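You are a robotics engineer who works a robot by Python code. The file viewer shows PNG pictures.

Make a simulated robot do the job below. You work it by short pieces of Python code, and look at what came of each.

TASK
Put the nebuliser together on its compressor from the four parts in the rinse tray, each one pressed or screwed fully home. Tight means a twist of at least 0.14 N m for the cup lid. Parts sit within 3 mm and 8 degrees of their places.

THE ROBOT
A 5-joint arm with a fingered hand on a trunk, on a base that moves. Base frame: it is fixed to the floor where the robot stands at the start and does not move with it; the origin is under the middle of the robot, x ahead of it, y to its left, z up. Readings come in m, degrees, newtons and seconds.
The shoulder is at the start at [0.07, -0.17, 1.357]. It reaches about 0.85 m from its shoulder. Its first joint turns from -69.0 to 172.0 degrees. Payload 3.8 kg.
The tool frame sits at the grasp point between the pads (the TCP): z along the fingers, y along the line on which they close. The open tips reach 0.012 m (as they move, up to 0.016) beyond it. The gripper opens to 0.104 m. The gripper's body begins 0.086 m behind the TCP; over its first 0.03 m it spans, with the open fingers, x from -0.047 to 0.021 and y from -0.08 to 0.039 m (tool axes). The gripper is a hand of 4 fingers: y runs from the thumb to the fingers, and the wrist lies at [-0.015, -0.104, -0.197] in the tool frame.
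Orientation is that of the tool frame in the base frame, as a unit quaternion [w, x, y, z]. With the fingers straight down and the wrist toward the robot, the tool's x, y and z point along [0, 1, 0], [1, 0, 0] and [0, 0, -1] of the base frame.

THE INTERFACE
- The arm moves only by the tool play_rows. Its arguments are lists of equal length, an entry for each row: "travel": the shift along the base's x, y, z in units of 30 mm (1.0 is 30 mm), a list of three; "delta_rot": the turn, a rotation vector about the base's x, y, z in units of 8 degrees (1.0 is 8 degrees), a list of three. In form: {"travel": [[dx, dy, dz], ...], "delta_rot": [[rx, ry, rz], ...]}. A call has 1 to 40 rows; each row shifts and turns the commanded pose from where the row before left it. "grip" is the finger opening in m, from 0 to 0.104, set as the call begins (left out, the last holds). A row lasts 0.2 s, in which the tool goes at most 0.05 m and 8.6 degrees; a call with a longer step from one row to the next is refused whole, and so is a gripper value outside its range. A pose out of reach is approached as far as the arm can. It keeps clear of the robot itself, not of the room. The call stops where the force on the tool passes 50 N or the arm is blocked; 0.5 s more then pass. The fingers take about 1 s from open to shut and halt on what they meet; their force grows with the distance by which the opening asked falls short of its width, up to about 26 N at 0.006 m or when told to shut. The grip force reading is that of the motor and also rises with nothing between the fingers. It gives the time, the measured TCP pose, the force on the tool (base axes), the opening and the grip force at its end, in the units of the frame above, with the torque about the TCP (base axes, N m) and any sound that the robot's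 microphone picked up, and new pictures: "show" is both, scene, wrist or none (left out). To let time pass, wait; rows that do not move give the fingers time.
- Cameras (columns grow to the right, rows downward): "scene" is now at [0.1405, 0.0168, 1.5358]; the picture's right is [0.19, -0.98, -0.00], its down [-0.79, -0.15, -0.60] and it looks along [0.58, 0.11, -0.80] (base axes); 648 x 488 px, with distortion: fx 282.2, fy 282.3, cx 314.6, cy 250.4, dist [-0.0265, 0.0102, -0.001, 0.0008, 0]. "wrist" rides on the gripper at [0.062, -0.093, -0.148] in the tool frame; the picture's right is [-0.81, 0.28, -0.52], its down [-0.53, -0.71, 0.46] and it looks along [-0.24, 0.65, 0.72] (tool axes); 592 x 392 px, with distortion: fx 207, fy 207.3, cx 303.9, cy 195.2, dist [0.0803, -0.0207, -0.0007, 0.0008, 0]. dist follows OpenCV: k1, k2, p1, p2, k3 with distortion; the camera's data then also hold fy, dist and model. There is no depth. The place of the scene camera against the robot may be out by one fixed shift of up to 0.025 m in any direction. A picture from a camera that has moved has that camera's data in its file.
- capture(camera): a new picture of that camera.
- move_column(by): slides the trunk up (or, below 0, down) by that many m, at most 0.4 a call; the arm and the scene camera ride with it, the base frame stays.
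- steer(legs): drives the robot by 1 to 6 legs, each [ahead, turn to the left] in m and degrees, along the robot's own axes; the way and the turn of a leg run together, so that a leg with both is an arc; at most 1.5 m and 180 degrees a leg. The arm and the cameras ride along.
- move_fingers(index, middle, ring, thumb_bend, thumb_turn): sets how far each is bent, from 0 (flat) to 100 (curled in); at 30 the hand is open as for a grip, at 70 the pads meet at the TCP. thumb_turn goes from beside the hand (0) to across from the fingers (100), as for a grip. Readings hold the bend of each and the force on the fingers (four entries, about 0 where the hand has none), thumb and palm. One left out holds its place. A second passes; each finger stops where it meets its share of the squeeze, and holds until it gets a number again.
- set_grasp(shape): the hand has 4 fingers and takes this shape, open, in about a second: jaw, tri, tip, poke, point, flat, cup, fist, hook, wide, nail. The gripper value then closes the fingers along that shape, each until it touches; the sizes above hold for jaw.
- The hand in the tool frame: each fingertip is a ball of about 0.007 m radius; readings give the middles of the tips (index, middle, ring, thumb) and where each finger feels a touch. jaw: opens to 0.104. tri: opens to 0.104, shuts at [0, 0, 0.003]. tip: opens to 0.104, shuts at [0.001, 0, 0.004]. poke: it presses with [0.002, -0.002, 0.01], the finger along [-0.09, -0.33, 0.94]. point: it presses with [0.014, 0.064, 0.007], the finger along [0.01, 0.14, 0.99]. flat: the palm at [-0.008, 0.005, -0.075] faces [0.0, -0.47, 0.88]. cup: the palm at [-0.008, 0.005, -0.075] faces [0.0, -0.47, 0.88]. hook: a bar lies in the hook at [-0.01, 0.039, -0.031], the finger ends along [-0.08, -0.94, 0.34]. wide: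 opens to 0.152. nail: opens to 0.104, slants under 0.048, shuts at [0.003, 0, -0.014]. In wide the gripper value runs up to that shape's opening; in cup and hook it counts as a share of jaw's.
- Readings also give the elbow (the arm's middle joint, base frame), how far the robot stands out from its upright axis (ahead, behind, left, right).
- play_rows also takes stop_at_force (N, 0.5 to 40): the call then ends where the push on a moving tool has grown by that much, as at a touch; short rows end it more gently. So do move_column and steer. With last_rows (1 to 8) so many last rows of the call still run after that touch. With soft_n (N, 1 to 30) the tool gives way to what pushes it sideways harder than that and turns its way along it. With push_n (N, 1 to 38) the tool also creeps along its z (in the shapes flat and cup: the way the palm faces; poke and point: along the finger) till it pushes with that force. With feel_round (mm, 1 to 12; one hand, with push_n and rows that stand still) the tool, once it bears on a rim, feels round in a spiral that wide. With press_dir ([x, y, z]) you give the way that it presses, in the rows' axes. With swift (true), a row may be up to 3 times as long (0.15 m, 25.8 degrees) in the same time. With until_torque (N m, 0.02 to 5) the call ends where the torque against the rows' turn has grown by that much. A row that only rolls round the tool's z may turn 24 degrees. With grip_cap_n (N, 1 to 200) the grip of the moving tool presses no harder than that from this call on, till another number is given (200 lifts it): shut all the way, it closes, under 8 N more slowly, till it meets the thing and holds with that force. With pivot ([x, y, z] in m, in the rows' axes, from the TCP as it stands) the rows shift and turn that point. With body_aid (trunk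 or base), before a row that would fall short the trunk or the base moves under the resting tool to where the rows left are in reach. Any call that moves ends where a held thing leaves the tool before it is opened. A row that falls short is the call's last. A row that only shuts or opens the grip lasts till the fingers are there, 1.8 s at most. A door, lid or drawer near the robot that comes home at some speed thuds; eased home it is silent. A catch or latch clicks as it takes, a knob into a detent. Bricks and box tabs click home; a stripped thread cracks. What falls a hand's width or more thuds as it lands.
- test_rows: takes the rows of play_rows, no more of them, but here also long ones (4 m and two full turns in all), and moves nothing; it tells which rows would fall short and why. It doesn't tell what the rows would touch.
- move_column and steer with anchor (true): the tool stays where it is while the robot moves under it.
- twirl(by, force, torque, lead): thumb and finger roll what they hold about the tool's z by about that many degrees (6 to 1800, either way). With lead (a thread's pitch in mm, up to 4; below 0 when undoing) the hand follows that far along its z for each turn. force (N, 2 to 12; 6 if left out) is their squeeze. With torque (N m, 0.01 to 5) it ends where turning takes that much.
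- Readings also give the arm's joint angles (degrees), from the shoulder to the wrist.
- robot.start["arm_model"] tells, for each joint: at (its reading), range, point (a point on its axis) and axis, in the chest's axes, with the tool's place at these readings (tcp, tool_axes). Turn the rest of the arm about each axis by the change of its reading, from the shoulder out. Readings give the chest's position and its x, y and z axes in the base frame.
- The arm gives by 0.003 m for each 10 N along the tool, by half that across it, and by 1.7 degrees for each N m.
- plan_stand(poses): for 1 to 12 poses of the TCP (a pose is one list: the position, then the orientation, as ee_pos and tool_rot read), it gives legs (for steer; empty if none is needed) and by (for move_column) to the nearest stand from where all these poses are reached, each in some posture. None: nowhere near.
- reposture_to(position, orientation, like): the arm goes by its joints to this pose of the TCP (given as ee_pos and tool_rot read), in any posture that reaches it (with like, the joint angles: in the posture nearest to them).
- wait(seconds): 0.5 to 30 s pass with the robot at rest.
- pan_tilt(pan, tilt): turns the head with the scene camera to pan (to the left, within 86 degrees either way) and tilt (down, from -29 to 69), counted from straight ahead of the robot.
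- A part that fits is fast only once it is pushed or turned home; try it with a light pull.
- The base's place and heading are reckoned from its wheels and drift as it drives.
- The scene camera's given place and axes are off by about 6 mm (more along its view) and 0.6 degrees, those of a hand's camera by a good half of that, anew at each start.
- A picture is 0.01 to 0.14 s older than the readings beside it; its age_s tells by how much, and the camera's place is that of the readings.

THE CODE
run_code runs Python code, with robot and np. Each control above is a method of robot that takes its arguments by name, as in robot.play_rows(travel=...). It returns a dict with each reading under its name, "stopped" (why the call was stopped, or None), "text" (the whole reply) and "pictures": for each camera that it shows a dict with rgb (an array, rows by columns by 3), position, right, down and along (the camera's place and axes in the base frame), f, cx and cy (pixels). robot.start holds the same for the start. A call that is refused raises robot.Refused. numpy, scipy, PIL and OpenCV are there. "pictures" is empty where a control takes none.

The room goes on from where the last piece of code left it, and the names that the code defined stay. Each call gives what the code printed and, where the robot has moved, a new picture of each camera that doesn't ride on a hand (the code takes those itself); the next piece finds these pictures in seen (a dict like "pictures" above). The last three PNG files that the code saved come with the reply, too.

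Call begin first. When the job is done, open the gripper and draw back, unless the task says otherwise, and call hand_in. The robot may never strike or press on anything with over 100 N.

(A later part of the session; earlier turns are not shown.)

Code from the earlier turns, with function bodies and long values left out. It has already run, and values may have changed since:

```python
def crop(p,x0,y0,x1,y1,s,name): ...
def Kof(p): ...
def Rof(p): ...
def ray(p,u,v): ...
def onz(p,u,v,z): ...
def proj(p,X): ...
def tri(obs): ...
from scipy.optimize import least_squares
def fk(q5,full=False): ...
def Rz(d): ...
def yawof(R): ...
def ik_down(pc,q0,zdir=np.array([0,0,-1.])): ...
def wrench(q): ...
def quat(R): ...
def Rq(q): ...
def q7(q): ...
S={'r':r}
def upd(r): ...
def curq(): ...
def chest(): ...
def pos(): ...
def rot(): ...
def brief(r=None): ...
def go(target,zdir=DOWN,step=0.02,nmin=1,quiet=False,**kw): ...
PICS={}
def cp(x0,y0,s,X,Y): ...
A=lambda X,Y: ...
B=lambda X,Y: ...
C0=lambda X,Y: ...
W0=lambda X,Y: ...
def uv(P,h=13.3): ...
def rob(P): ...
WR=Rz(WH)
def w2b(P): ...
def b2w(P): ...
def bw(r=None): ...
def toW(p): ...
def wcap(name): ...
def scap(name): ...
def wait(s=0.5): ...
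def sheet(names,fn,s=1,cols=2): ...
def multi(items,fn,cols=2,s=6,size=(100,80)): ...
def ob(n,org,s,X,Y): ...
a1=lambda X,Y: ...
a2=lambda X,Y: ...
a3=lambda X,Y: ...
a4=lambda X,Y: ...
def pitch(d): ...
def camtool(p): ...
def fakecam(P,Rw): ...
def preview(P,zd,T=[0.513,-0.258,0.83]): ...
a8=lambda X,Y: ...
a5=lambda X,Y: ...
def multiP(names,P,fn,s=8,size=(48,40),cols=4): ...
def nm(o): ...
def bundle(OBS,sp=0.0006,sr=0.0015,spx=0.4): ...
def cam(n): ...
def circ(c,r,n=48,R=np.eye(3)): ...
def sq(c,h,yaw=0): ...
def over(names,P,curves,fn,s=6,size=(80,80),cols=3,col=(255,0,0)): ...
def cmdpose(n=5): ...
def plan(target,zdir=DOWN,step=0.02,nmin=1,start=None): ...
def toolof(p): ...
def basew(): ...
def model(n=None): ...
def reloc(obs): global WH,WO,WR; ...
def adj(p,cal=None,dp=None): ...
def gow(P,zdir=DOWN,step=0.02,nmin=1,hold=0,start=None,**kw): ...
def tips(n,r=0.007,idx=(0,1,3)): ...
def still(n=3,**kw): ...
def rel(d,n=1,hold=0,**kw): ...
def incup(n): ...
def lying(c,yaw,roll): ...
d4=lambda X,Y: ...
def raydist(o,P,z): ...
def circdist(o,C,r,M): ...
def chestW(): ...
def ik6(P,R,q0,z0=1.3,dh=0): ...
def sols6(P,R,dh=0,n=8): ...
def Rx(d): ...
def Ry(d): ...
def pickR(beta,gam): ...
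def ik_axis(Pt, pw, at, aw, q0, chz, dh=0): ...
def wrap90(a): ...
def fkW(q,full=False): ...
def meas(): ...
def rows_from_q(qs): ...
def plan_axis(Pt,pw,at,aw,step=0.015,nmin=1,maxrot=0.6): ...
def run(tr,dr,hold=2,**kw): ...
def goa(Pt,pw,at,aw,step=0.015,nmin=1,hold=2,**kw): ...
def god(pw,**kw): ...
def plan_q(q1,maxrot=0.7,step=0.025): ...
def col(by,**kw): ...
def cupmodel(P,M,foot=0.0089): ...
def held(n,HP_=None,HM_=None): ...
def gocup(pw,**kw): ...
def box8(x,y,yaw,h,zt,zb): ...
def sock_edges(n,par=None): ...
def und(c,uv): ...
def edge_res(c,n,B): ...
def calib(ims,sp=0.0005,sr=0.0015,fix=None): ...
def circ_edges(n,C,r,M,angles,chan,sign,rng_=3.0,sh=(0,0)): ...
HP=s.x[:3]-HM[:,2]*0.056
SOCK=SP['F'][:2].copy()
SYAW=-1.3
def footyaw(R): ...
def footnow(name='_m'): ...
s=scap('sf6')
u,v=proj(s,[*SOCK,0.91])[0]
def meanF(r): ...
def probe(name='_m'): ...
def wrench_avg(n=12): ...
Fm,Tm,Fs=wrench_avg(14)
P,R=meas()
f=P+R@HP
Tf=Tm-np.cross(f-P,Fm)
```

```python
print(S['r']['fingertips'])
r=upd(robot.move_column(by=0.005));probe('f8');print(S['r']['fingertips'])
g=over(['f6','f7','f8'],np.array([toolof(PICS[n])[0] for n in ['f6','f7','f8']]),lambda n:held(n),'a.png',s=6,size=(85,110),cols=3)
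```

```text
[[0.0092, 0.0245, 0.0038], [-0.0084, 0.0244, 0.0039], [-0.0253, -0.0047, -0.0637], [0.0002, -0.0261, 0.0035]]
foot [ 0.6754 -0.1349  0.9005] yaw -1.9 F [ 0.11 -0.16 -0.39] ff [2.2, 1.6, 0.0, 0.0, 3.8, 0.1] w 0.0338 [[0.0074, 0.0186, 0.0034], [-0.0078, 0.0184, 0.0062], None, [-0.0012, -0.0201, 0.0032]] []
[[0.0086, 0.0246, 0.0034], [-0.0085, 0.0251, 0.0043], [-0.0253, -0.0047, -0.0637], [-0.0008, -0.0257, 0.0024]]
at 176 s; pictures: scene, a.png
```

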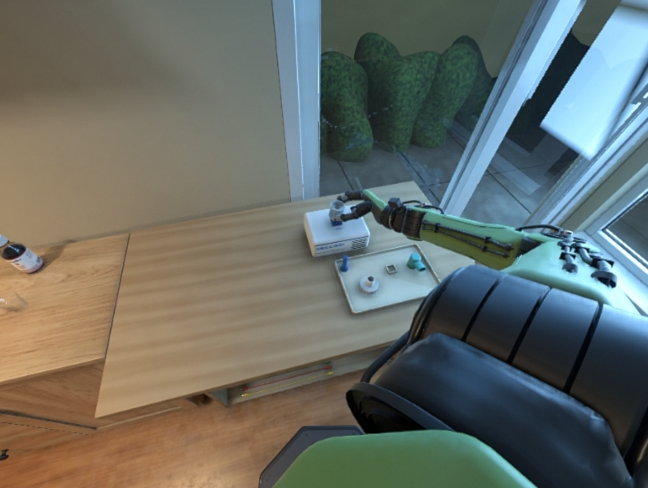

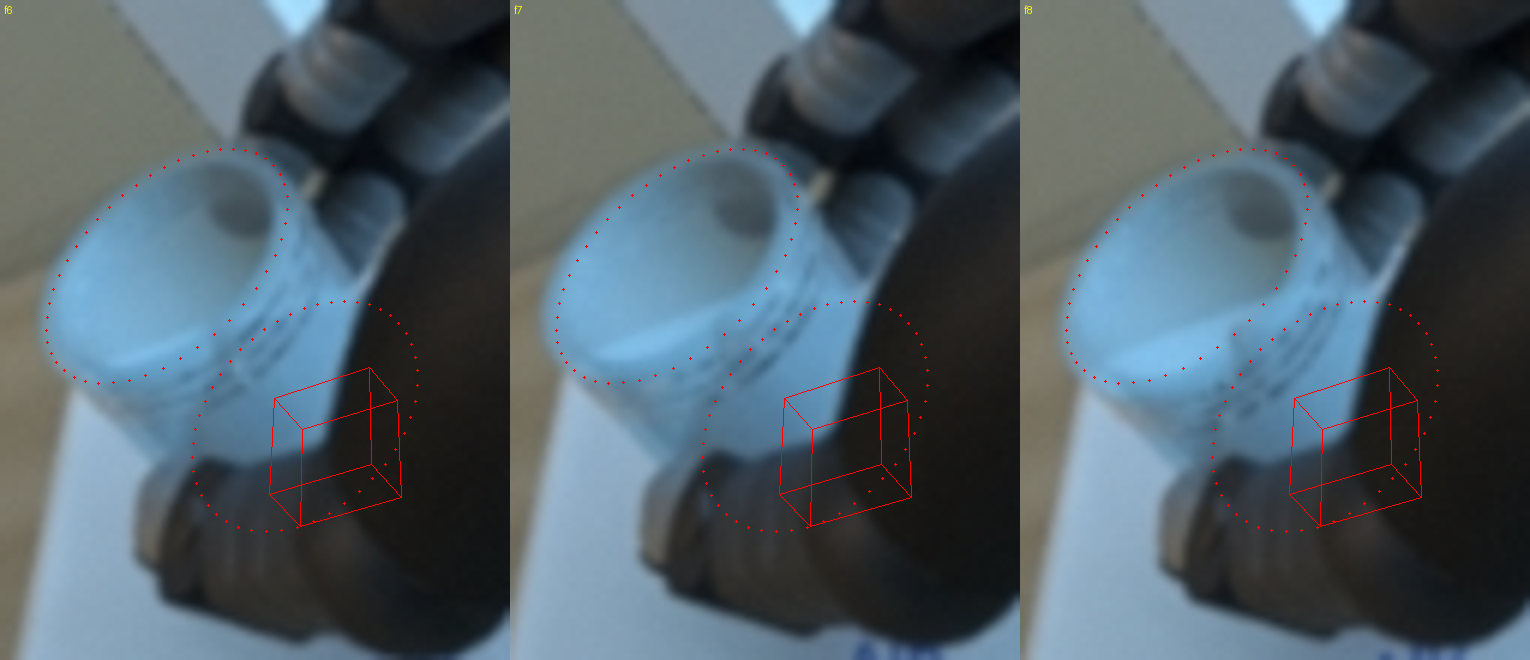

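```python
gocup((0.6745,-0.1363,0.9025),hold=3); probe()
for i in range(6):
    r=upd(robot.move_column(by=-0.002))
    if r['stopped'] or 'sound' in r['text']: print(r['text'])
    Fm=probe('f7')
    if np.linalg.norm(Fm)>2.2: break
g=over(['f6','f7'],np.array([toolof(PICS[n])[0] for n in ['f6','f7']]),lambda n:held(n)+model()[4:],'a.png',s=6,size=(120,140),cols=2)
```

```text
t 176.9 W [ 0.6742 -0.1386  0.9399] z [ 0.258  0.871 -0.418] yaw -16.6 F [ 0.5 -0.1 -0.3] T [-0.   -0.02  0.02] w 0.0341 ff [2.3, 1.7, 0.0, 0.0, 4.0, 0.0] q [-20.8  60.   76.   16.4 133.7] chz 1.3193 stop None
   >> mean force: [-0.21, 0.12, 0.39]
   >> touch: [[0.0074, 0.019, 0.0029], [-0.007, 0.0197, 0.0052], -, [-0.0005, -0.0201, 0.0041]]
foot [ 0.6742 -0.1362  0.9018] yaw -1.5 F [-0.01 -0.04 -0.1 ] ff [2.3, 1.8, 0.0, 0.0, 4.1, 0.1] w 0.0341 [[0.0078, 0.0193, 0.003], [-0.0085, 0.0188, 0.0043], None, [0.0001, -0.0203, 0.0041]] []
foot [ 0.674  -0.1356  0.9001] yaw -1.4 F [0.09 0.17 0.09] ff [2.3, 1.7, 0.0, 0.0, 3.9, 0.0] w 0.0341 [[0.0083, 0.0183, 0.0037], [-0.0081, 0.0186, 0.0054], None, [0.0002, -0.0199, 0.0039]] []
foot [ 0.6732 -0.1366  0.899 ] yaw -1.6 F [-0.18 -0.44 -0.27] ff [2.3, 1.7, 0.1, 0.1, 3.9, 0.0] w 0.0341 [[0.0085, 0.0194, 0.003], [-0.0083, 0.0192, 0.0045], None, [-0.0002, -0.0193, 0.0041]] []
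foot [ 0.6732 -0.1366  0.8953] yaw -1.4 F [ 0.69 -0.12  0.59] ff [2.4, 2.1, 0.1, 0.0, 3.9, 0.0] w 0.0342 [[0.0073, 0.0193, 0.0028], [-0.008, 0.0185, 0.0042], None, [0.0003, -0.0204, 0.0042]] []
foot [ 0.6748 -0.1363  0.8955] yaw -1.6 F [ 0.66 -0.5   0.22] ff [2.4, 2.5, 0.0, 0.1, 4.0, 0.1] w 0.0343 [[0.0077, 0.018, 0.0036], [-0.008, 0.02, 0.0055], None, [-0.0001, -0.0194, 0.004]] []
foot [ 0.6735 -0.1359  0.8933] yaw -1.5 F [ 0.43 -0.25  0.09] ff [2.5, 2.2, 0.0, 0.0, 4.1, 0.0] w 0.0343 [[0.0078, 0.0188, 0.0033], [-0.0079, 0.0203, 0.0055], None, [0.0001, -0.02, 0.004]] []
foot [ 0.6739 -0.1363  0.8905] yaw -1.6 F [ 1.06 -0.86  0.18] ff [2.6, 2.4, 0.0, 0.0, 3.8, 0.0] w 0.0343 [[0.0081, 0.0192, 0.0041], [-0.0078, 0.0199, 0.005], None, [-0.0007, -0.02, 0.0039]] []
at 184 s; pictures: scene, a.png
```

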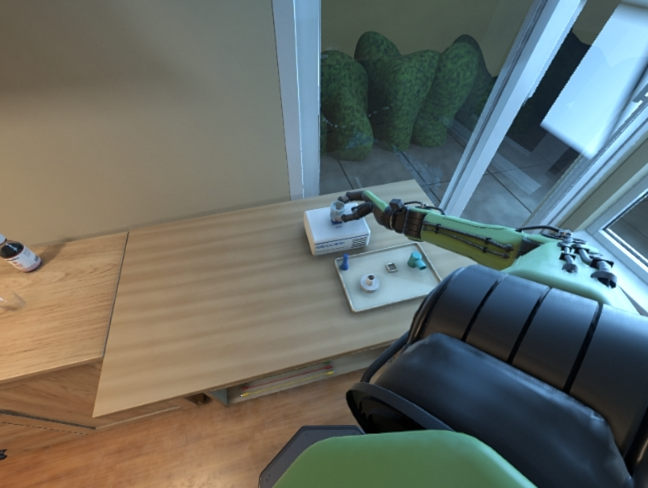

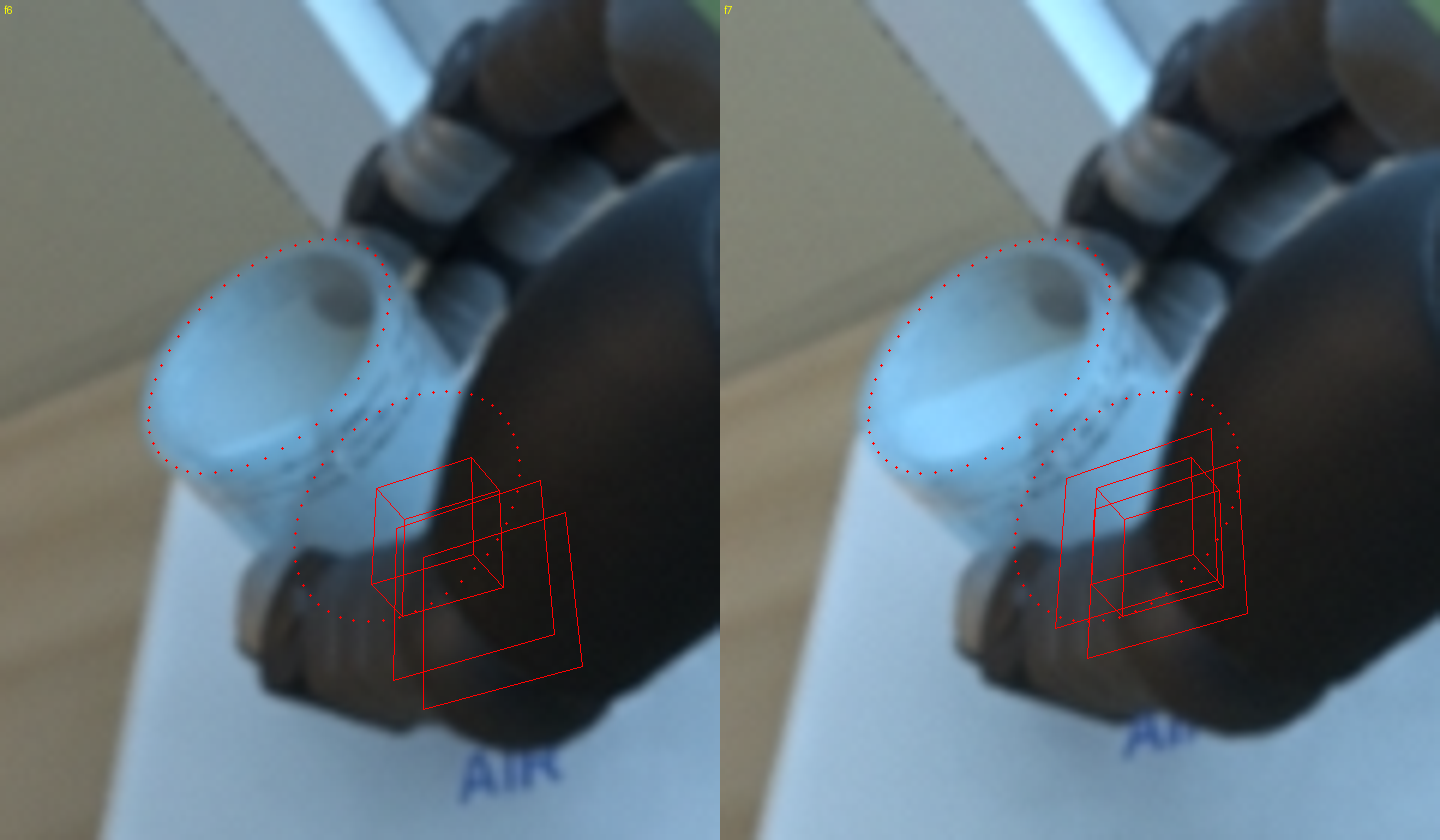

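```python
for i in range(4):
    r=upd(robot.move_column(by=-0.0015))
    if r['stopped'] or 'sound' in r['text']: print(r['text'])
    Fm=probe('f7')
    if Fm[2]>3.5: break
print(r['text'])
s=scap('sf7'); u,v=proj(s,[*SOCK,0.91])[0]
crop(s,int(u)-30,int(v)-35,int(u)+45,int(v)+25,14,'b.png')
```

```text
foot [ 0.6742 -0.1361  0.8889] yaw -1.5 F [ 0.76 -0.66  0.71] ff [2.6, 2.6, 0.1, 0.0, 3.9, 0.0] w 0.0343 [[0.0079, 0.0196, 0.0036], [-0.0087, 0.0196, 0.0057], None, [0.0002, -0.0194, 0.0039]] []
foot [ 0.6747 -0.1362  0.8886] yaw -1.5 F [ 0.82 -0.37  1.27] ff [2.7, 2.2, 0.1, 0.1, 3.9, 0.0] w 0.0345 [[0.0079, 0.0192, 0.0045], [-0.0075, 0.0204, 0.0048], None, [0.0009, -0.0198, 0.0043]] []
foot [ 0.6747 -0.1359  0.887 ] yaw -1.3 F [ 1.28 -0.28  2.93] ff [2.6, 2.8, 0.1, 0.1, 4.0, 0.0] w 0.0343 [[0.0081, 0.0201, 0.0028], [-0.0071, 0.0199, 0.0045], None, [0.0015, -0.0195, 0.0043]] []
foot [ 0.6753 -0.1349  0.8865] yaw -1.5 F [ 2.16 -0.26  4.99] ff [2.7, 3.4, 0.1, 0.1, 3.7, 0.0] w 0.0372 [[0.0091, 0.0194, 0.0036], [-0.0078, 0.0204, 0.0049], None, [0.0013, -0.0187, 0.003]] []
time_s: 188.7
ee_pos: [0.6718, 0.2085, 0.9231]
tool_rot: [-0.368, 0.614, 0.577, 0.394]
wrist_force: [1.4, -0.6, 4.6]
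wrist_torque: [-0.01, -0.04, -0.06]
gripper_width: 0.0367
finger_force: 4.8
shape: tri
bend: [56.0, 56.0, 100.0, 55.0, 100.0]
finger forces: [2.9, 3.6, 0.1, 0.0, 3.7, 0.0]
fingertips: [[0.0086, 0.0247, 0.0042], [-0.0094, 0.0256, 0.0037], [-0.0253, -0.0047, -0.0637], [0.0005, -0.0248, 0.0032]]
touch: [[0.0097, 0.0199, 0.0033], [-0.008, 0.02, 0.0046], -, [0.0012, -0.0181, 0.003]]
joint angles: [-20.7, 60.0, 0.0, 75.9, 0.0, 16.5, 133.6]
elbow: [0.3295, -0.0714, 1.132]
trunk travel left (down, up): [-0.753, 0.187]
robot x, y, heading: [-0.0242, 0.2358, 44.4]
stands out: [0.51, 0.272, 0.309, 0.602]
chest position: [-0.0217, 0.2335, 1.3027]
chest axes: [[0.7154, 0.6987, 0.0002], [-0.6987, 0.7154, 0.0], [-0.0001, -0.0001, 1.0]]
head pan, tilt: [-45.1, 52.0]
at 189 s; pictures: scene, b.png
```

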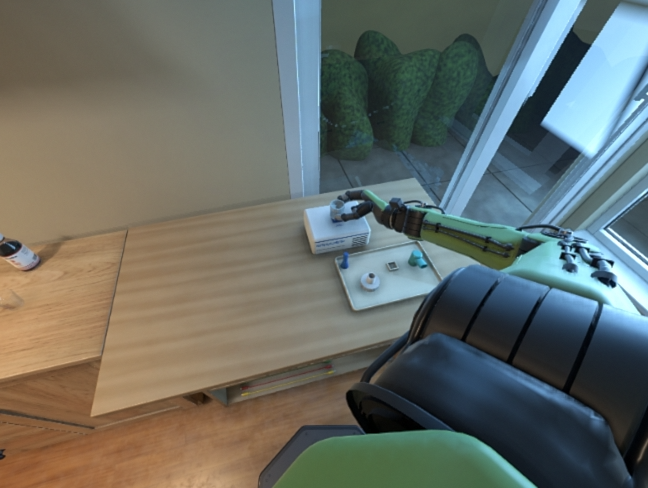

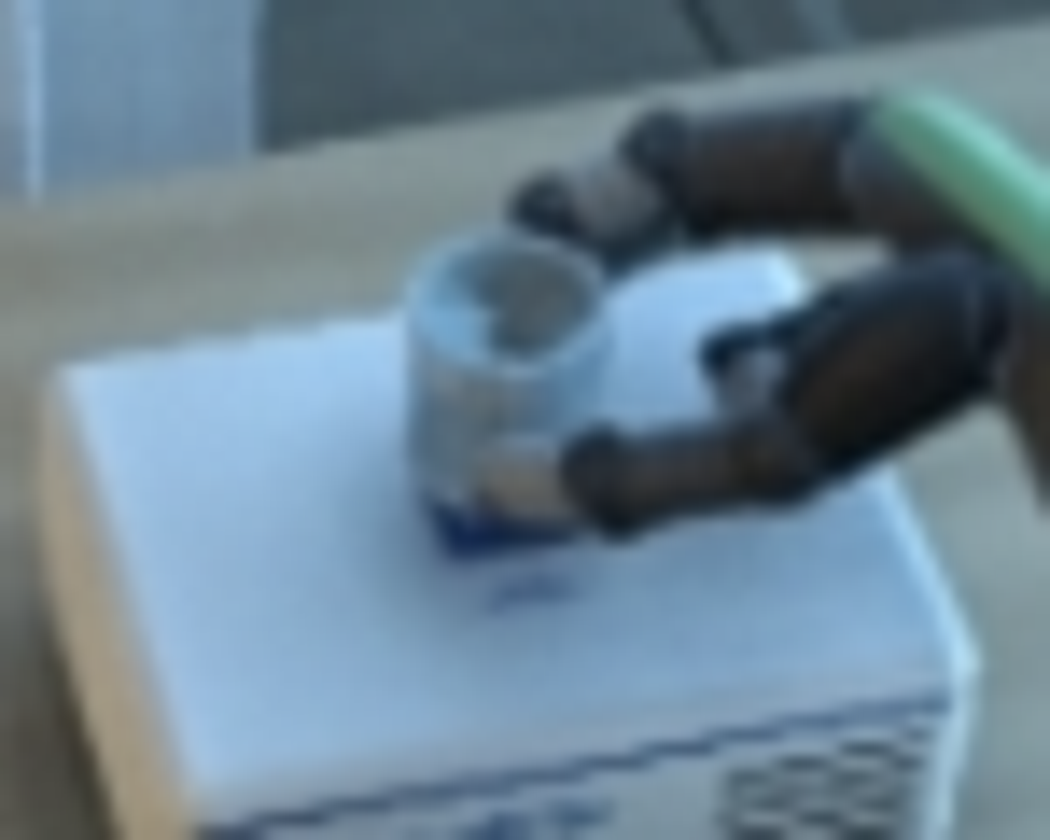

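```python
r=upd(robot.move_column(by=0.002))
still(4,grip=0.072)
wcap('f9')
col(0.05,stop_at_force=3);col(0.05);wait();wcap('f10')
cm=cupmodel(np.array([*SOCK,0.890]),Rz(SYAW))
g=over(['f9','f10'],[*SOCK,0.92],cm+model()[4:],'a.png',s=6,size=(120,130),cols=2)
```

```text
t 191.8 W [ 0.6727 -0.1392  0.9239] z [ 0.255  0.87  -0.421] yaw -16.4 F [0.2 1.4 0.7] T [-0.01  0.02  0.02] w 0.0689 ff [0.0, 0.1, 0.1, 0.0, 0.0, 0.0] q [-21.   60.3  76.   16.6 134. ] chz 1.3027 stop None
   >> mean force: [0.3, 0.35, 0.43]
t 195.4 W [ 0.6744 -0.1389  0.9733] z [ 0.256  0.87  -0.422] yaw -16.4 F [0.  0.1 0.1] T [ 0.01  0.02 -0.01] w 0.0689 ff [0.1, 0.0, 0.0, 0.0, 0.1, 0.0] q [-20.9  60.3  76.   16.4 133.9] chz 1.3515 stop None
t 196.7 W [ 0.6734 -0.139   1.0222] z [ 0.256  0.87  -0.422] yaw -16.4 F [ 0.2  0.8 -0.2] T [-0.01 -0.01  0.01] w 0.0689 ff [0.1, 0.1, 0.0, 0.1, 0.0, 0.0] q [-20.9  60.2  76.   16.5 133.9] chz 1.4016 stop None
at 197 s; pictures: scene, a.png
```

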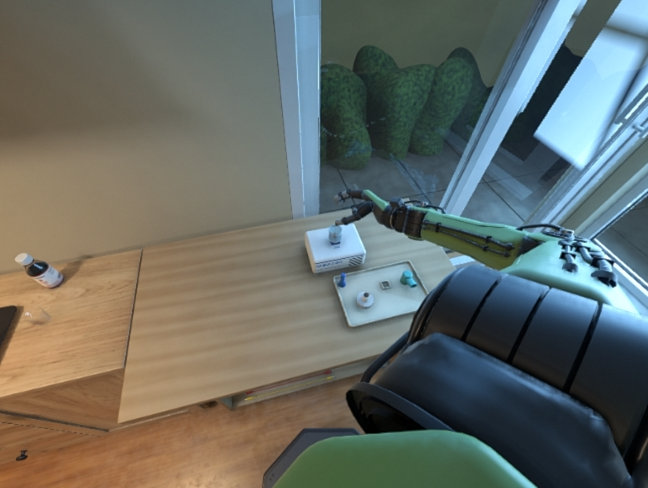

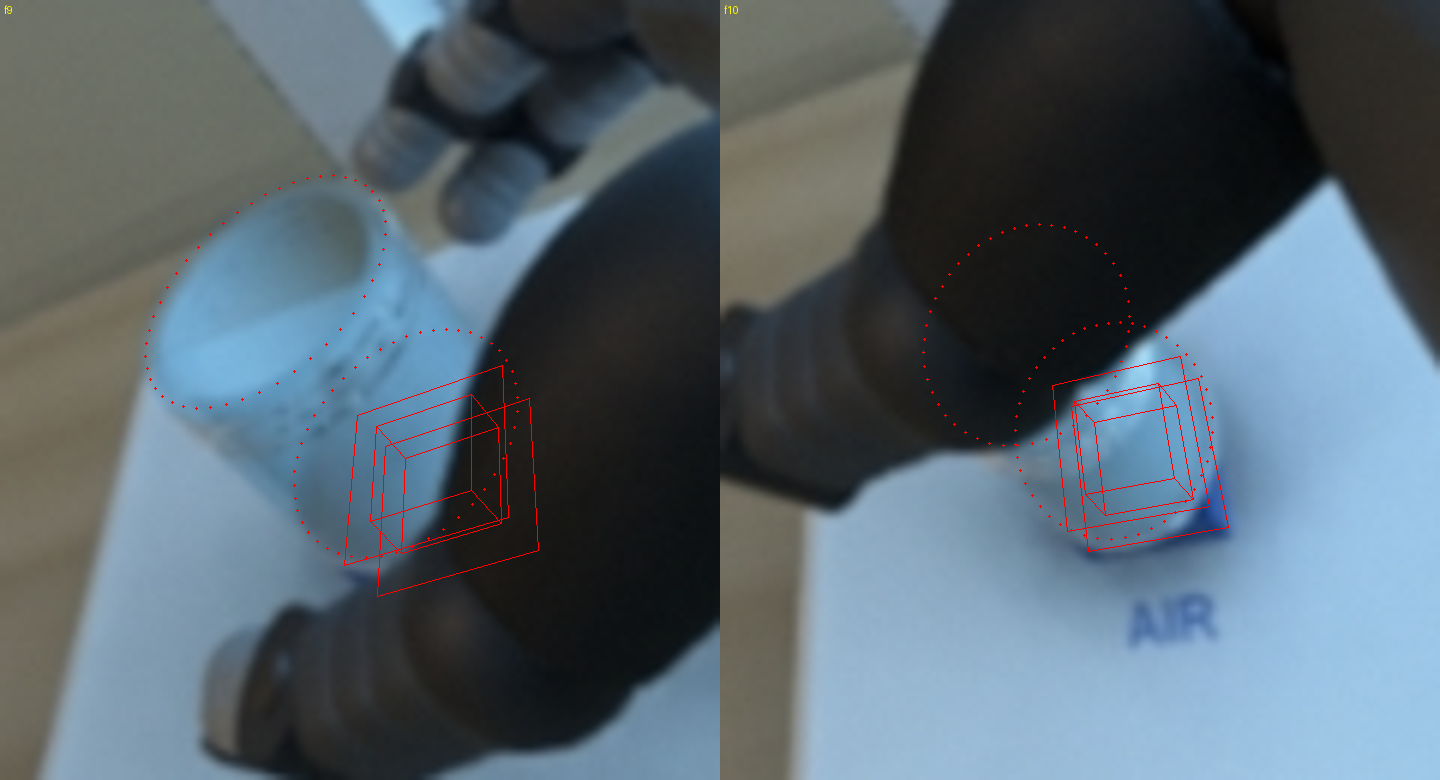

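```python
col(0.06)
qd,e=ik_down(np.array([0.56,-0.22,-0.37]),np.array([15,5,100,-80,10.]))
tr,dr,qs=plan_q(qd)
print(len(tr),[fkW(qq)[0].round(2).tolist() for qq in qs[::3]])
assert min(fkW(qq)[0][2] for qq in qs)>1.02
run(tr,dr)
r=upd(robot.steer(legs=[[0,-0.5-basew()[2]]]));print(basew())
r=upd(robot.pan_tilt(pan=-10,tilt=52))
```

```text
t 198.5 W [ 0.6739 -0.1388  1.0829] z [ 0.256  0.87  -0.422] yaw -16.4 F [ 0.3 -0.4 -0.2] T [-0.02 -0.02  0.01] w 0.0689 ff [0.0, 0.0, 0.1, 0.1, 0.0, 0.0] q [-20.9  60.   75.9  16.5 133.7] chz 1.4633 stop None
21 [[0.67, -0.14, 1.08], [0.69, -0.11, 1.06], [0.7, -0.08, 1.04], [0.7, -0.04, 1.03], [0.69, 0.0, 1.03], [0.67, 0.05, 1.04], [0.64, 0.1, 1.06], [0.6, 0.14, 1.09]]
t 203.3 W [0.5984 0.1453 1.0931] z [ 0.003  0.003 -1.   ] yaw 18.4 F [0.5 0.9 0. ] T [ 0.01 -0.01  0.  ] w 0.069 ff [0.0, 0.0, 0.0, 0.0, 0.1, 0.0] q [ 18.7   8.2 105.9 -88.3  13. ] chz 1.4633 stop None
   >> mean force: [-0.52, 0.5, -0.02]
[ 0.0041  0.0448 -1.8876]
at 207 s; pictures: scene
```

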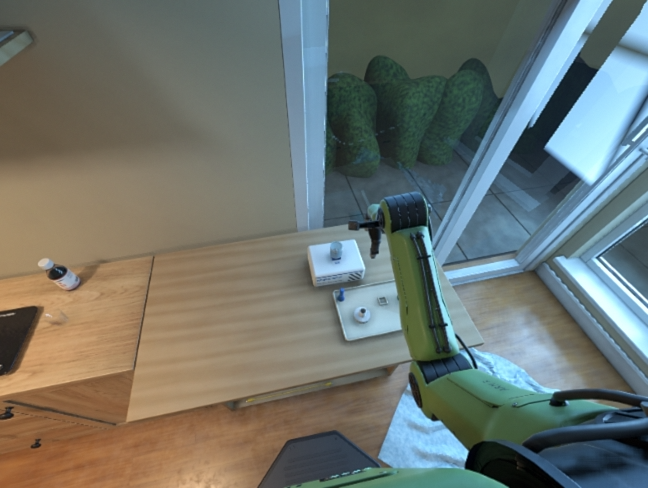

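```python
col(-0.09);wait();wcap('g0')
god((0.672,-0.20,1.0),hold=4);wcap('g1')
god((0.672,-0.14,1.0),hold=4);wcap('g2')
god((0.61,-0.27,0.99),hold=4);wcap('g3')
sheet(['g0','g1','g2','g3'],'a.png',1.3)
g=over(['g0','g1','g2','g3'],[*SOCK,0.92],cm+model()[4:],'b.png',s=6,size=(110,90),cols=2)
```

```text
t 208.4 W [ 0.5593 -0.1964  1.0042] z [ 0.003  0.002 -1.   ] yaw -14.9 F [ 0.3  0.  -0.3] T [-0.   -0.02 -0.02] w 0.069 ff [0.0, 0.0, 0.0, 0.0, 0.0, 0.0] q [ 18.8   8.2 105.7 -88.2  13. ] chz 1.3735 stop None
t 211.6 W [ 0.67   -0.1994  1.0012] z [ 0.004  0.005 -1.   ] yaw -12.0 F [ 0.1  0.3 -0.2] T [-0.01  0.    0.02] w 0.069 ff [0.0, 0.0, 0.1, 0.1, 0.0, 0.0] q [ 36.6   6.   75.4 -75.3   8.4] chz 1.3735 stop None
   >> mean force: [0.34, 0.05, -0.05]
t 213.2 W [ 0.6722 -0.1408  1.0003] z [ 0.003 -0.    -1.   ] yaw -2.4 F [ 0.8 -0.3  0.2] T [-0.02  0.    0.05] w 0.069 ff [0.0, 0.1, 0.0, 0.0, 0.1, 0.0] q [ 36.4   0.5  75.8 -75.1   0.4] chz 1.3735 stop None
   >> mean force: [-0.04, -0.2, -0.35]
t 216.1 W [ 0.6111 -0.2701  0.9891] z [ 0.  0. -1.] yaw -25.5 F [ 0.1  0.2 -0.2] T [ 0.02 -0.02  0.03] w 0.069 ff [0.0, 0.0, 0.1, 0.0, 0.0, 0.0] q [ 26.8  14.2  88.  -80.5  21.4] chz 1.3735 stop None
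   >> mean force: [-0.03, 0.08, 0.2]
at 216 s; pictures: scene, a.png, b.png
```

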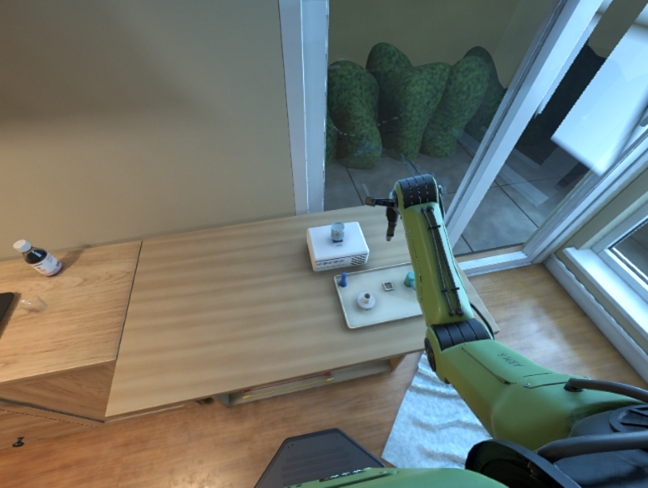

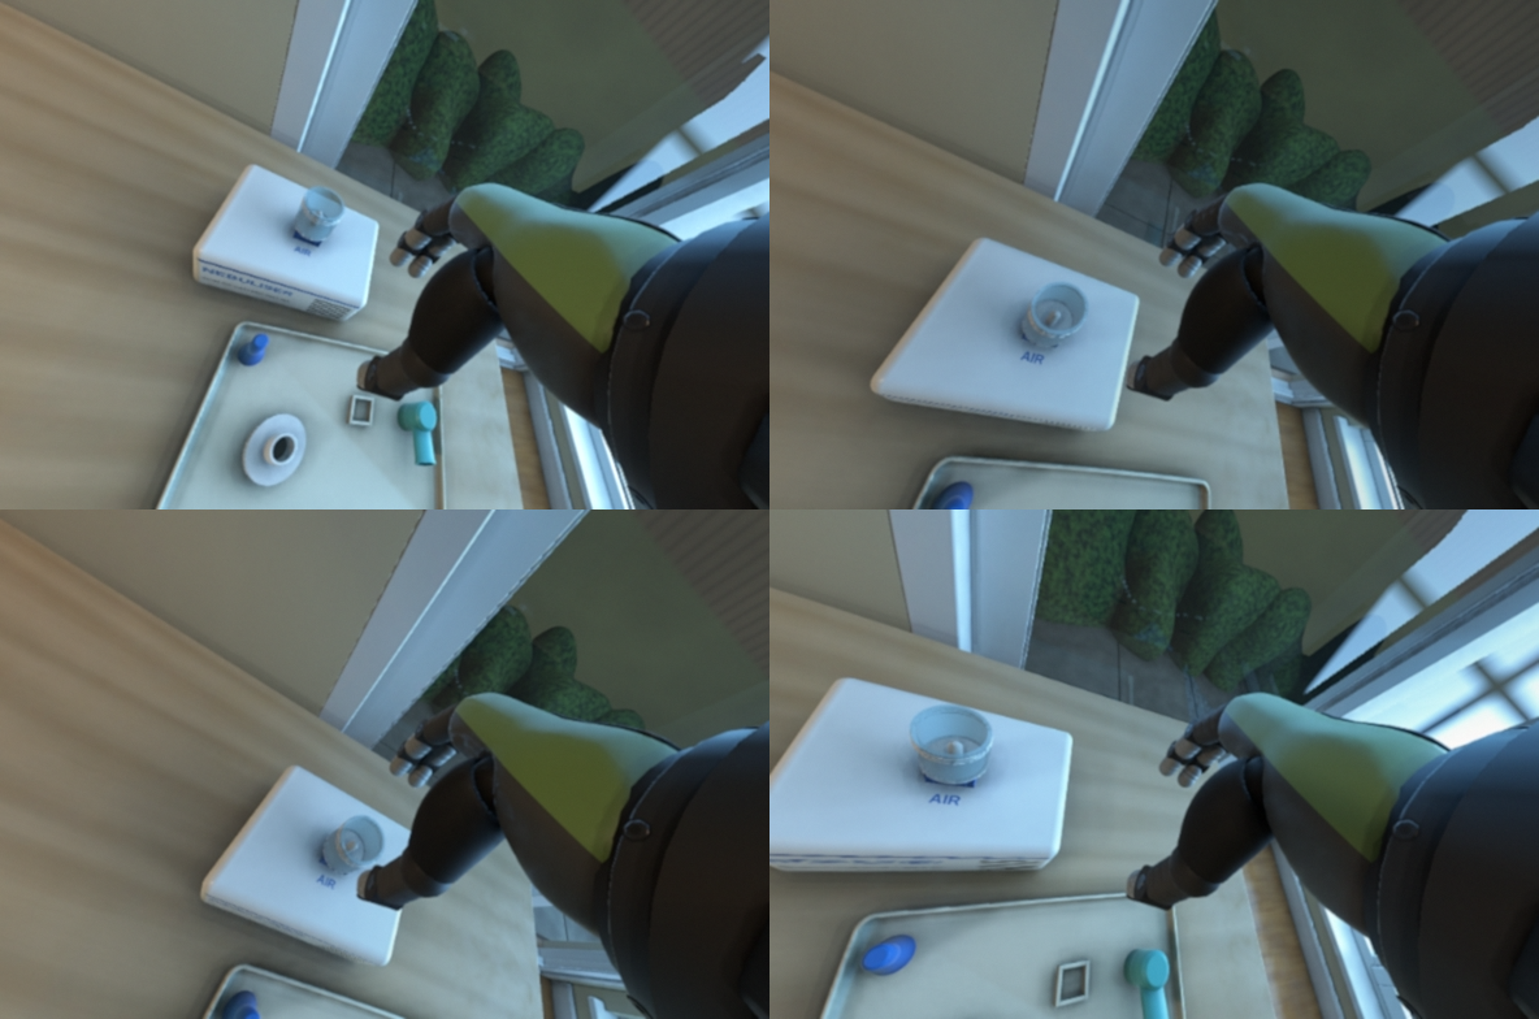

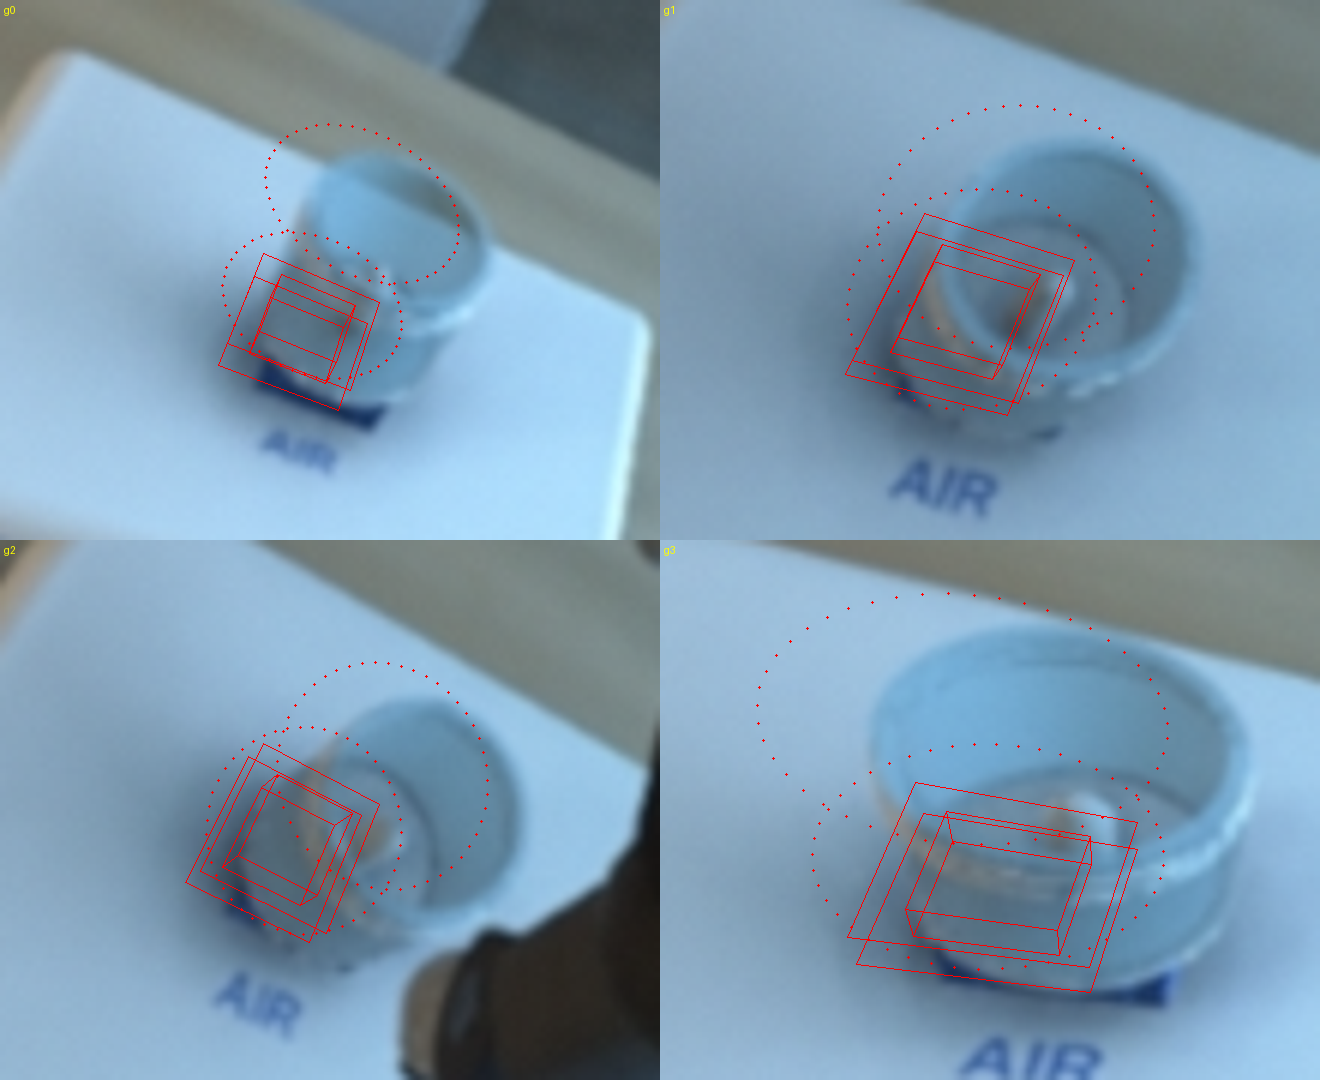

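```python
X,e=tri([g('g0',395,240),g('g1',1073,258),g('g2',420,808),g('g3',1062,752)]);print(X,e)
def fitcirc(edges,C0,r0,M=np.eye(3),fixz=None,fixr=None,sp=0.0005):
    ns=list(edges); U={n:und(PICS[n],edges[n]) for n in ns}
    def f(x):
        C=x[:3].copy(); r_=[]
        for i,n in enumerate(ns):
            c=cam(n); o=c['position']+x[4+3*i:7+3*i]; D=np.c_[U[n],np.ones(len(U[n]))]@Rof(c).T
            t=((C-o)@M[:,2])/(D@M[:,2]); Q=o+D*t[:,None]-C
            rad=Q/np.linalg.norm(Q,axis=1)[:,None]; Dn=D/np.linalg.norm(D,axis=1)[:,None]
            tg=np.cross(M[:,2],rad); nn=np.cross(tg,Dn); nn/=np.linalg.norm(nn,axis=1)[:,None]
            r_.append((np.linalg.norm(Q,axis=1)-x[3])*np.abs((rad*nn).sum(1))/0.0004)
        r_.append(x[4:]/sp)
        if fixz is not None: r_.append([(x[2]-fixz)/0.0002])
        if fixr is not None: r_.append([(x[3]-fixr)/0.0001])
        return np.concatenate(r_)
    s=least_squares(f,np.r_[C0,r0,np.zeros(3*len(ns))],x_scale=0.001,loss='soft_l1')
    return s.x[:3],s.x[3],np.sqrt(np.mean(s.fun**2))
def far_angles(n,C,w=100):
    d=np.array(C)-cam(n)['position']; a=np.degrees(np.arctan2(d[1],d[0])); return np.arange(a-w,a+w+1,8)
C=X; r_=0.0205
for it in range(2):
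    E={n:circ_edges(n,C,r_,np.eye(3),far_angles(n,C,105),[1,0,0] ,1,2.0) for n in ['g1','g2']}
    E['g3']=circ_edges('g3',C,r_,np.eye(3),far_angles('g3',C,105),[1,0,0],1,2.0)
    C,r_,e=fitcirc(E,C,r_);print(C,r_,e)
CR=C.copy()
g=over(['g0','g1','g2','g3'],C-[0,0,0.02],[circ(C,r_),sq([*C[:2],0.890],0.0143,-1.3),circ([*C[:2],C[2]-0.018],0.004,16)],'b.png',s=7,size=(100,80),cols=2)
```

```text
[ 0.6732 -0.1429  0.9419] [array([ 0.8, -0.3]), array([-0.3, -0.3]), array([-0.5, -0.1]), array([-0.,  1.])]
[ 0.6721 -0.1429  0.9463] 0.0195696501588803 1.2722821953747996
[ 0.6725 -0.1429  0.9464] 0.01924013130073647 1.2955227734111356
at 216 s; pictures: b.png
```

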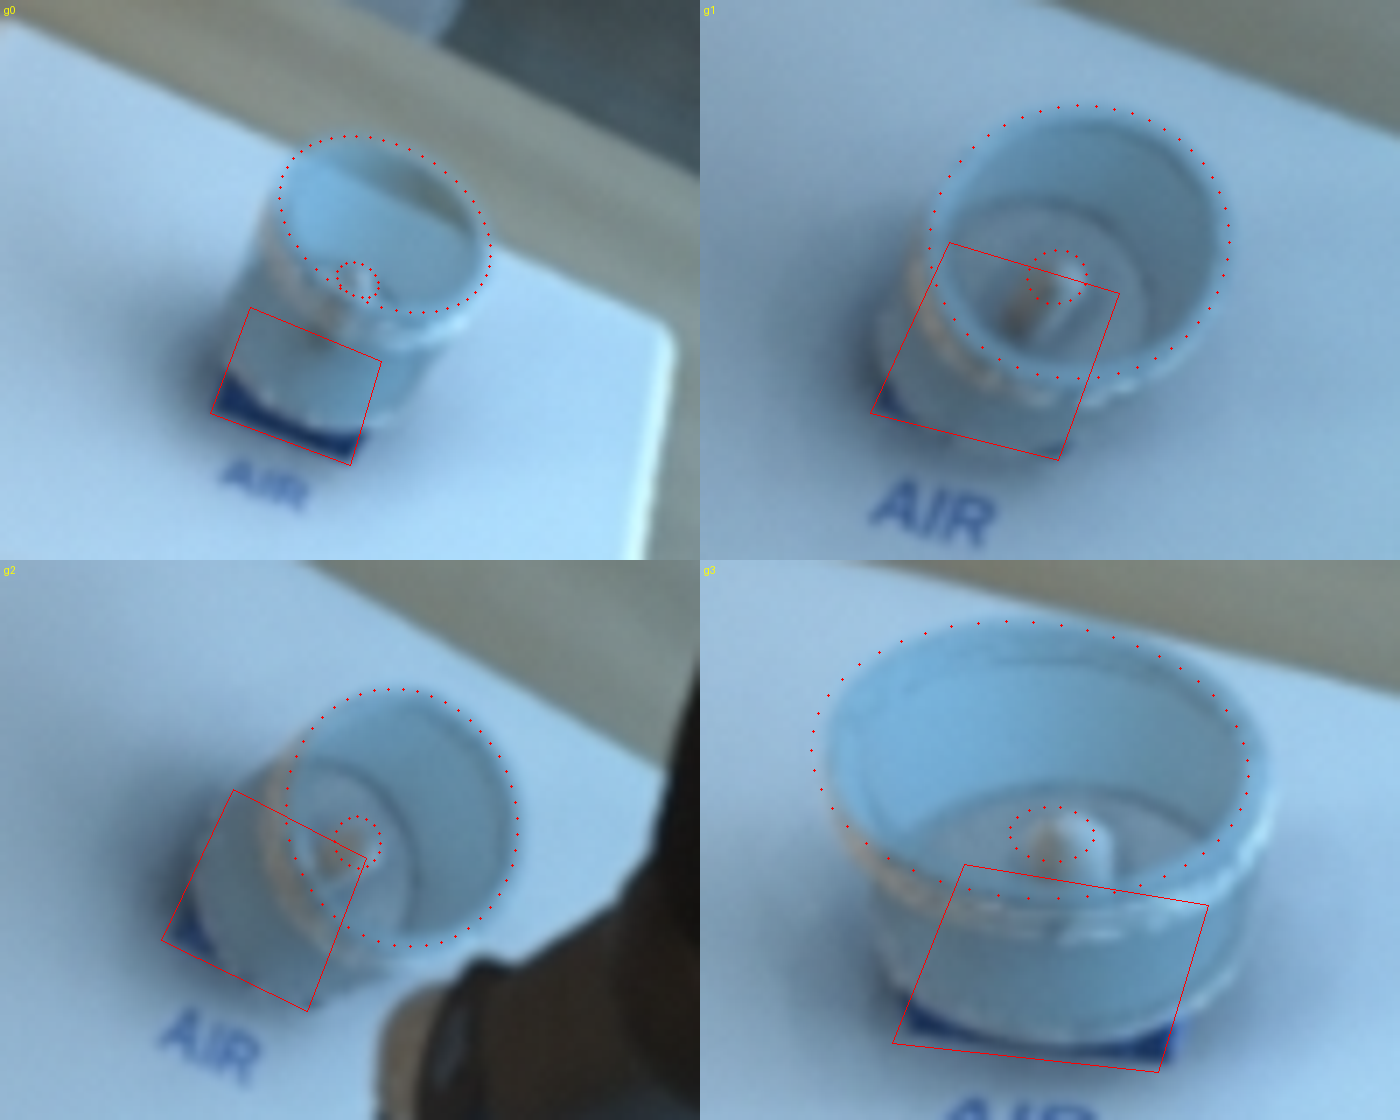

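```python
SOCK=np.array([0.673,-0.1437])
god((SOCK[0]+0.0005,SOCK[1],0.99),hold=2,grip=0.062)
god((SOCK[0]+0.0005,SOCK[1],0.930),step=0.008,hold=3,stop_at_force=3)
print(meas()[0])
r=still(6,grip=0.0,grip_cap_n=5);print(r['fingertips'])
p=wcap('h0')
def pr(name='_m'):
    r=wait(0.5); Fm=meanF(r); p=wcap(name); P,R=toolof(p)
    print('tcp',P.round(4),'F',Fm.round(2),'T',(WR.T@r['wrist_torque']).round(2),'ff',r['finger forces'],'w',r['gripper_width'],r.get('touch'),[l for l in r['text'].split('\n') if 'sound' in l or 'heard' in l]); return Fm
def step(d,hold=1,**kw):
    d=WR@np.array(d,float)
    r=upd(robot.play_rows(travel=[(d/0.03).tolist()]+[[0,0,0]]*hold,delta_rot=[[0,0,0]]*(1+hold),**kw))
    for l in r['text'].split('\n'):
        if l.split(':')[0] not in ('time_s','ee_pos','tool_rot','wrist_force','wrist_torque','gripper_width','finger_force','shape','bend','finger forces','fingertips','joint angles','elbow','trunk travel left (down, up)','robot x, y, heading','stands out','chest position','chest axes','head pan, tilt',"joints allow a turn about the tool's z of",'touch','mean force'): print('   >>',l)
    return r
pr()
for i in range(3):
    step([0,0,0.001]); Fm=pr('h1')
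    if Fm[2]<-2.5: break
g=over(['h0','h1'],[*SOCK,0.925],[circ([*SOCK,0.944],0.0203),sq([*SOCK,0.890],0.0143,-1.3)],'b.png',s=7,size=(110,110),cols=2)
```

```text
t 218.8 W [ 0.6726 -0.1427  0.9905] z [-0.007 -0.    -1.   ] yaw -2.8 F [-0.  -0.2 -0.1] T [ 0.03 -0.01 -0.01] w 0.0607 ff [0.1, 0.0, 0.1, 0.0, 0.0, 0.0] q [ 36.3   0.7  74.2 -74.    0.7] chz 1.3735 stop None
   >> mean force: [-0.18, -0.02, 0.01]
t 222.4 W [ 0.673  -0.1448  0.9317] z [ 0.001 -0.002 -1.   ] yaw -3.1 F [-0.2  0.7 -0.3] T [ 0.01 -0.01  0.  ] w 0.0607 ff [0.0, 0.0, 0.0, 0.1, 0.0, 0.0] q [ 34.4   0.8  65.4 -62.7   1.1] chz 1.3735 stop None
   >> mean force: [-0.08, 0.13, 0.5]
[ 0.6735 -0.1452  0.9319]
t 225.0 W [ 0.6743 -0.1453  0.9315] z [ 0.001 -0.002 -1.   ] yaw -3.2 F [-0.2  0.6 -0.3] T [ 0.01 -0.01  0.02] w 0.0347 ff [1.8, 1.6, 0.0, 0.0, 3.7, 0.1] q [ 34.5   0.9  65.2 -62.7   1.1] chz 1.3735 stop None
   >> mean force: [0.08, 0.03, 0.14]
   >> touch: [[0.0068, 0.0184, 0.0042], [-0.0063, 0.0176, 0.0036], -, [0.0017, -0.0211, 0.0034]]
[[0.0088, 0.0232, 0.0036], [-0.0091, 0.0223, 0.0039], [-0.0247, -0.0062, -0.0622], [-0.0005, -0.0266, 0.0038]]
tcp [ 0.6743 -0.1452  0.9302] F [-0.6   0.12 -0.06] T [-0.02  0.05  0.01] ff [1.8, 1.5, 0.0, 0.0, 3.7, 0.1] w 0.0347 [[0.0067, 0.0181, 0.0044], [-0.0059, 0.017, 0.0038], None, [0.001, -0.0215, 0.003]] []
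tcp [ 0.6742 -0.1452  0.9304] F [-0.61 -0.02 -0.16] T [ 0.   -0.03  0.01] ff [1.8, 1.6, 0.0, 0.0, 3.6, 0.0] w 0.0347 [[0.0072, 0.0177, 0.0042], [-0.006, 0.0171, 0.0041], None, [0.0005, -0.0206, 0.0026]] []
tcp [ 0.6754 -0.1458  0.9317] F [-0.72  0.05 -1.77] T [ 0.02 -0.02 -0.01] ff [1.7, 1.3, 0.0, 0.0, 3.5, 0.0] w 0.0342 [[0.0067, 0.0175, 0.0044], [-0.0053, 0.0175, 0.0041], None, [0.0009, -0.0216, 0.0026]] []
tcp [ 0.6744 -0.1461  0.9326] F [-1.04  0.66 -1.94] T [-0.01 -0.04  0.  ] ff [2.2, 1.3, 0.1, 0.0, 4.3, 0.1] w 0.032 [[0.0071, 0.0181, 0.004], [-0.0063, 0.0166, 0.0038], None, [0.0011, -0.0208, 0.003]] []
at 229 s; pictures: scene, b.png
```

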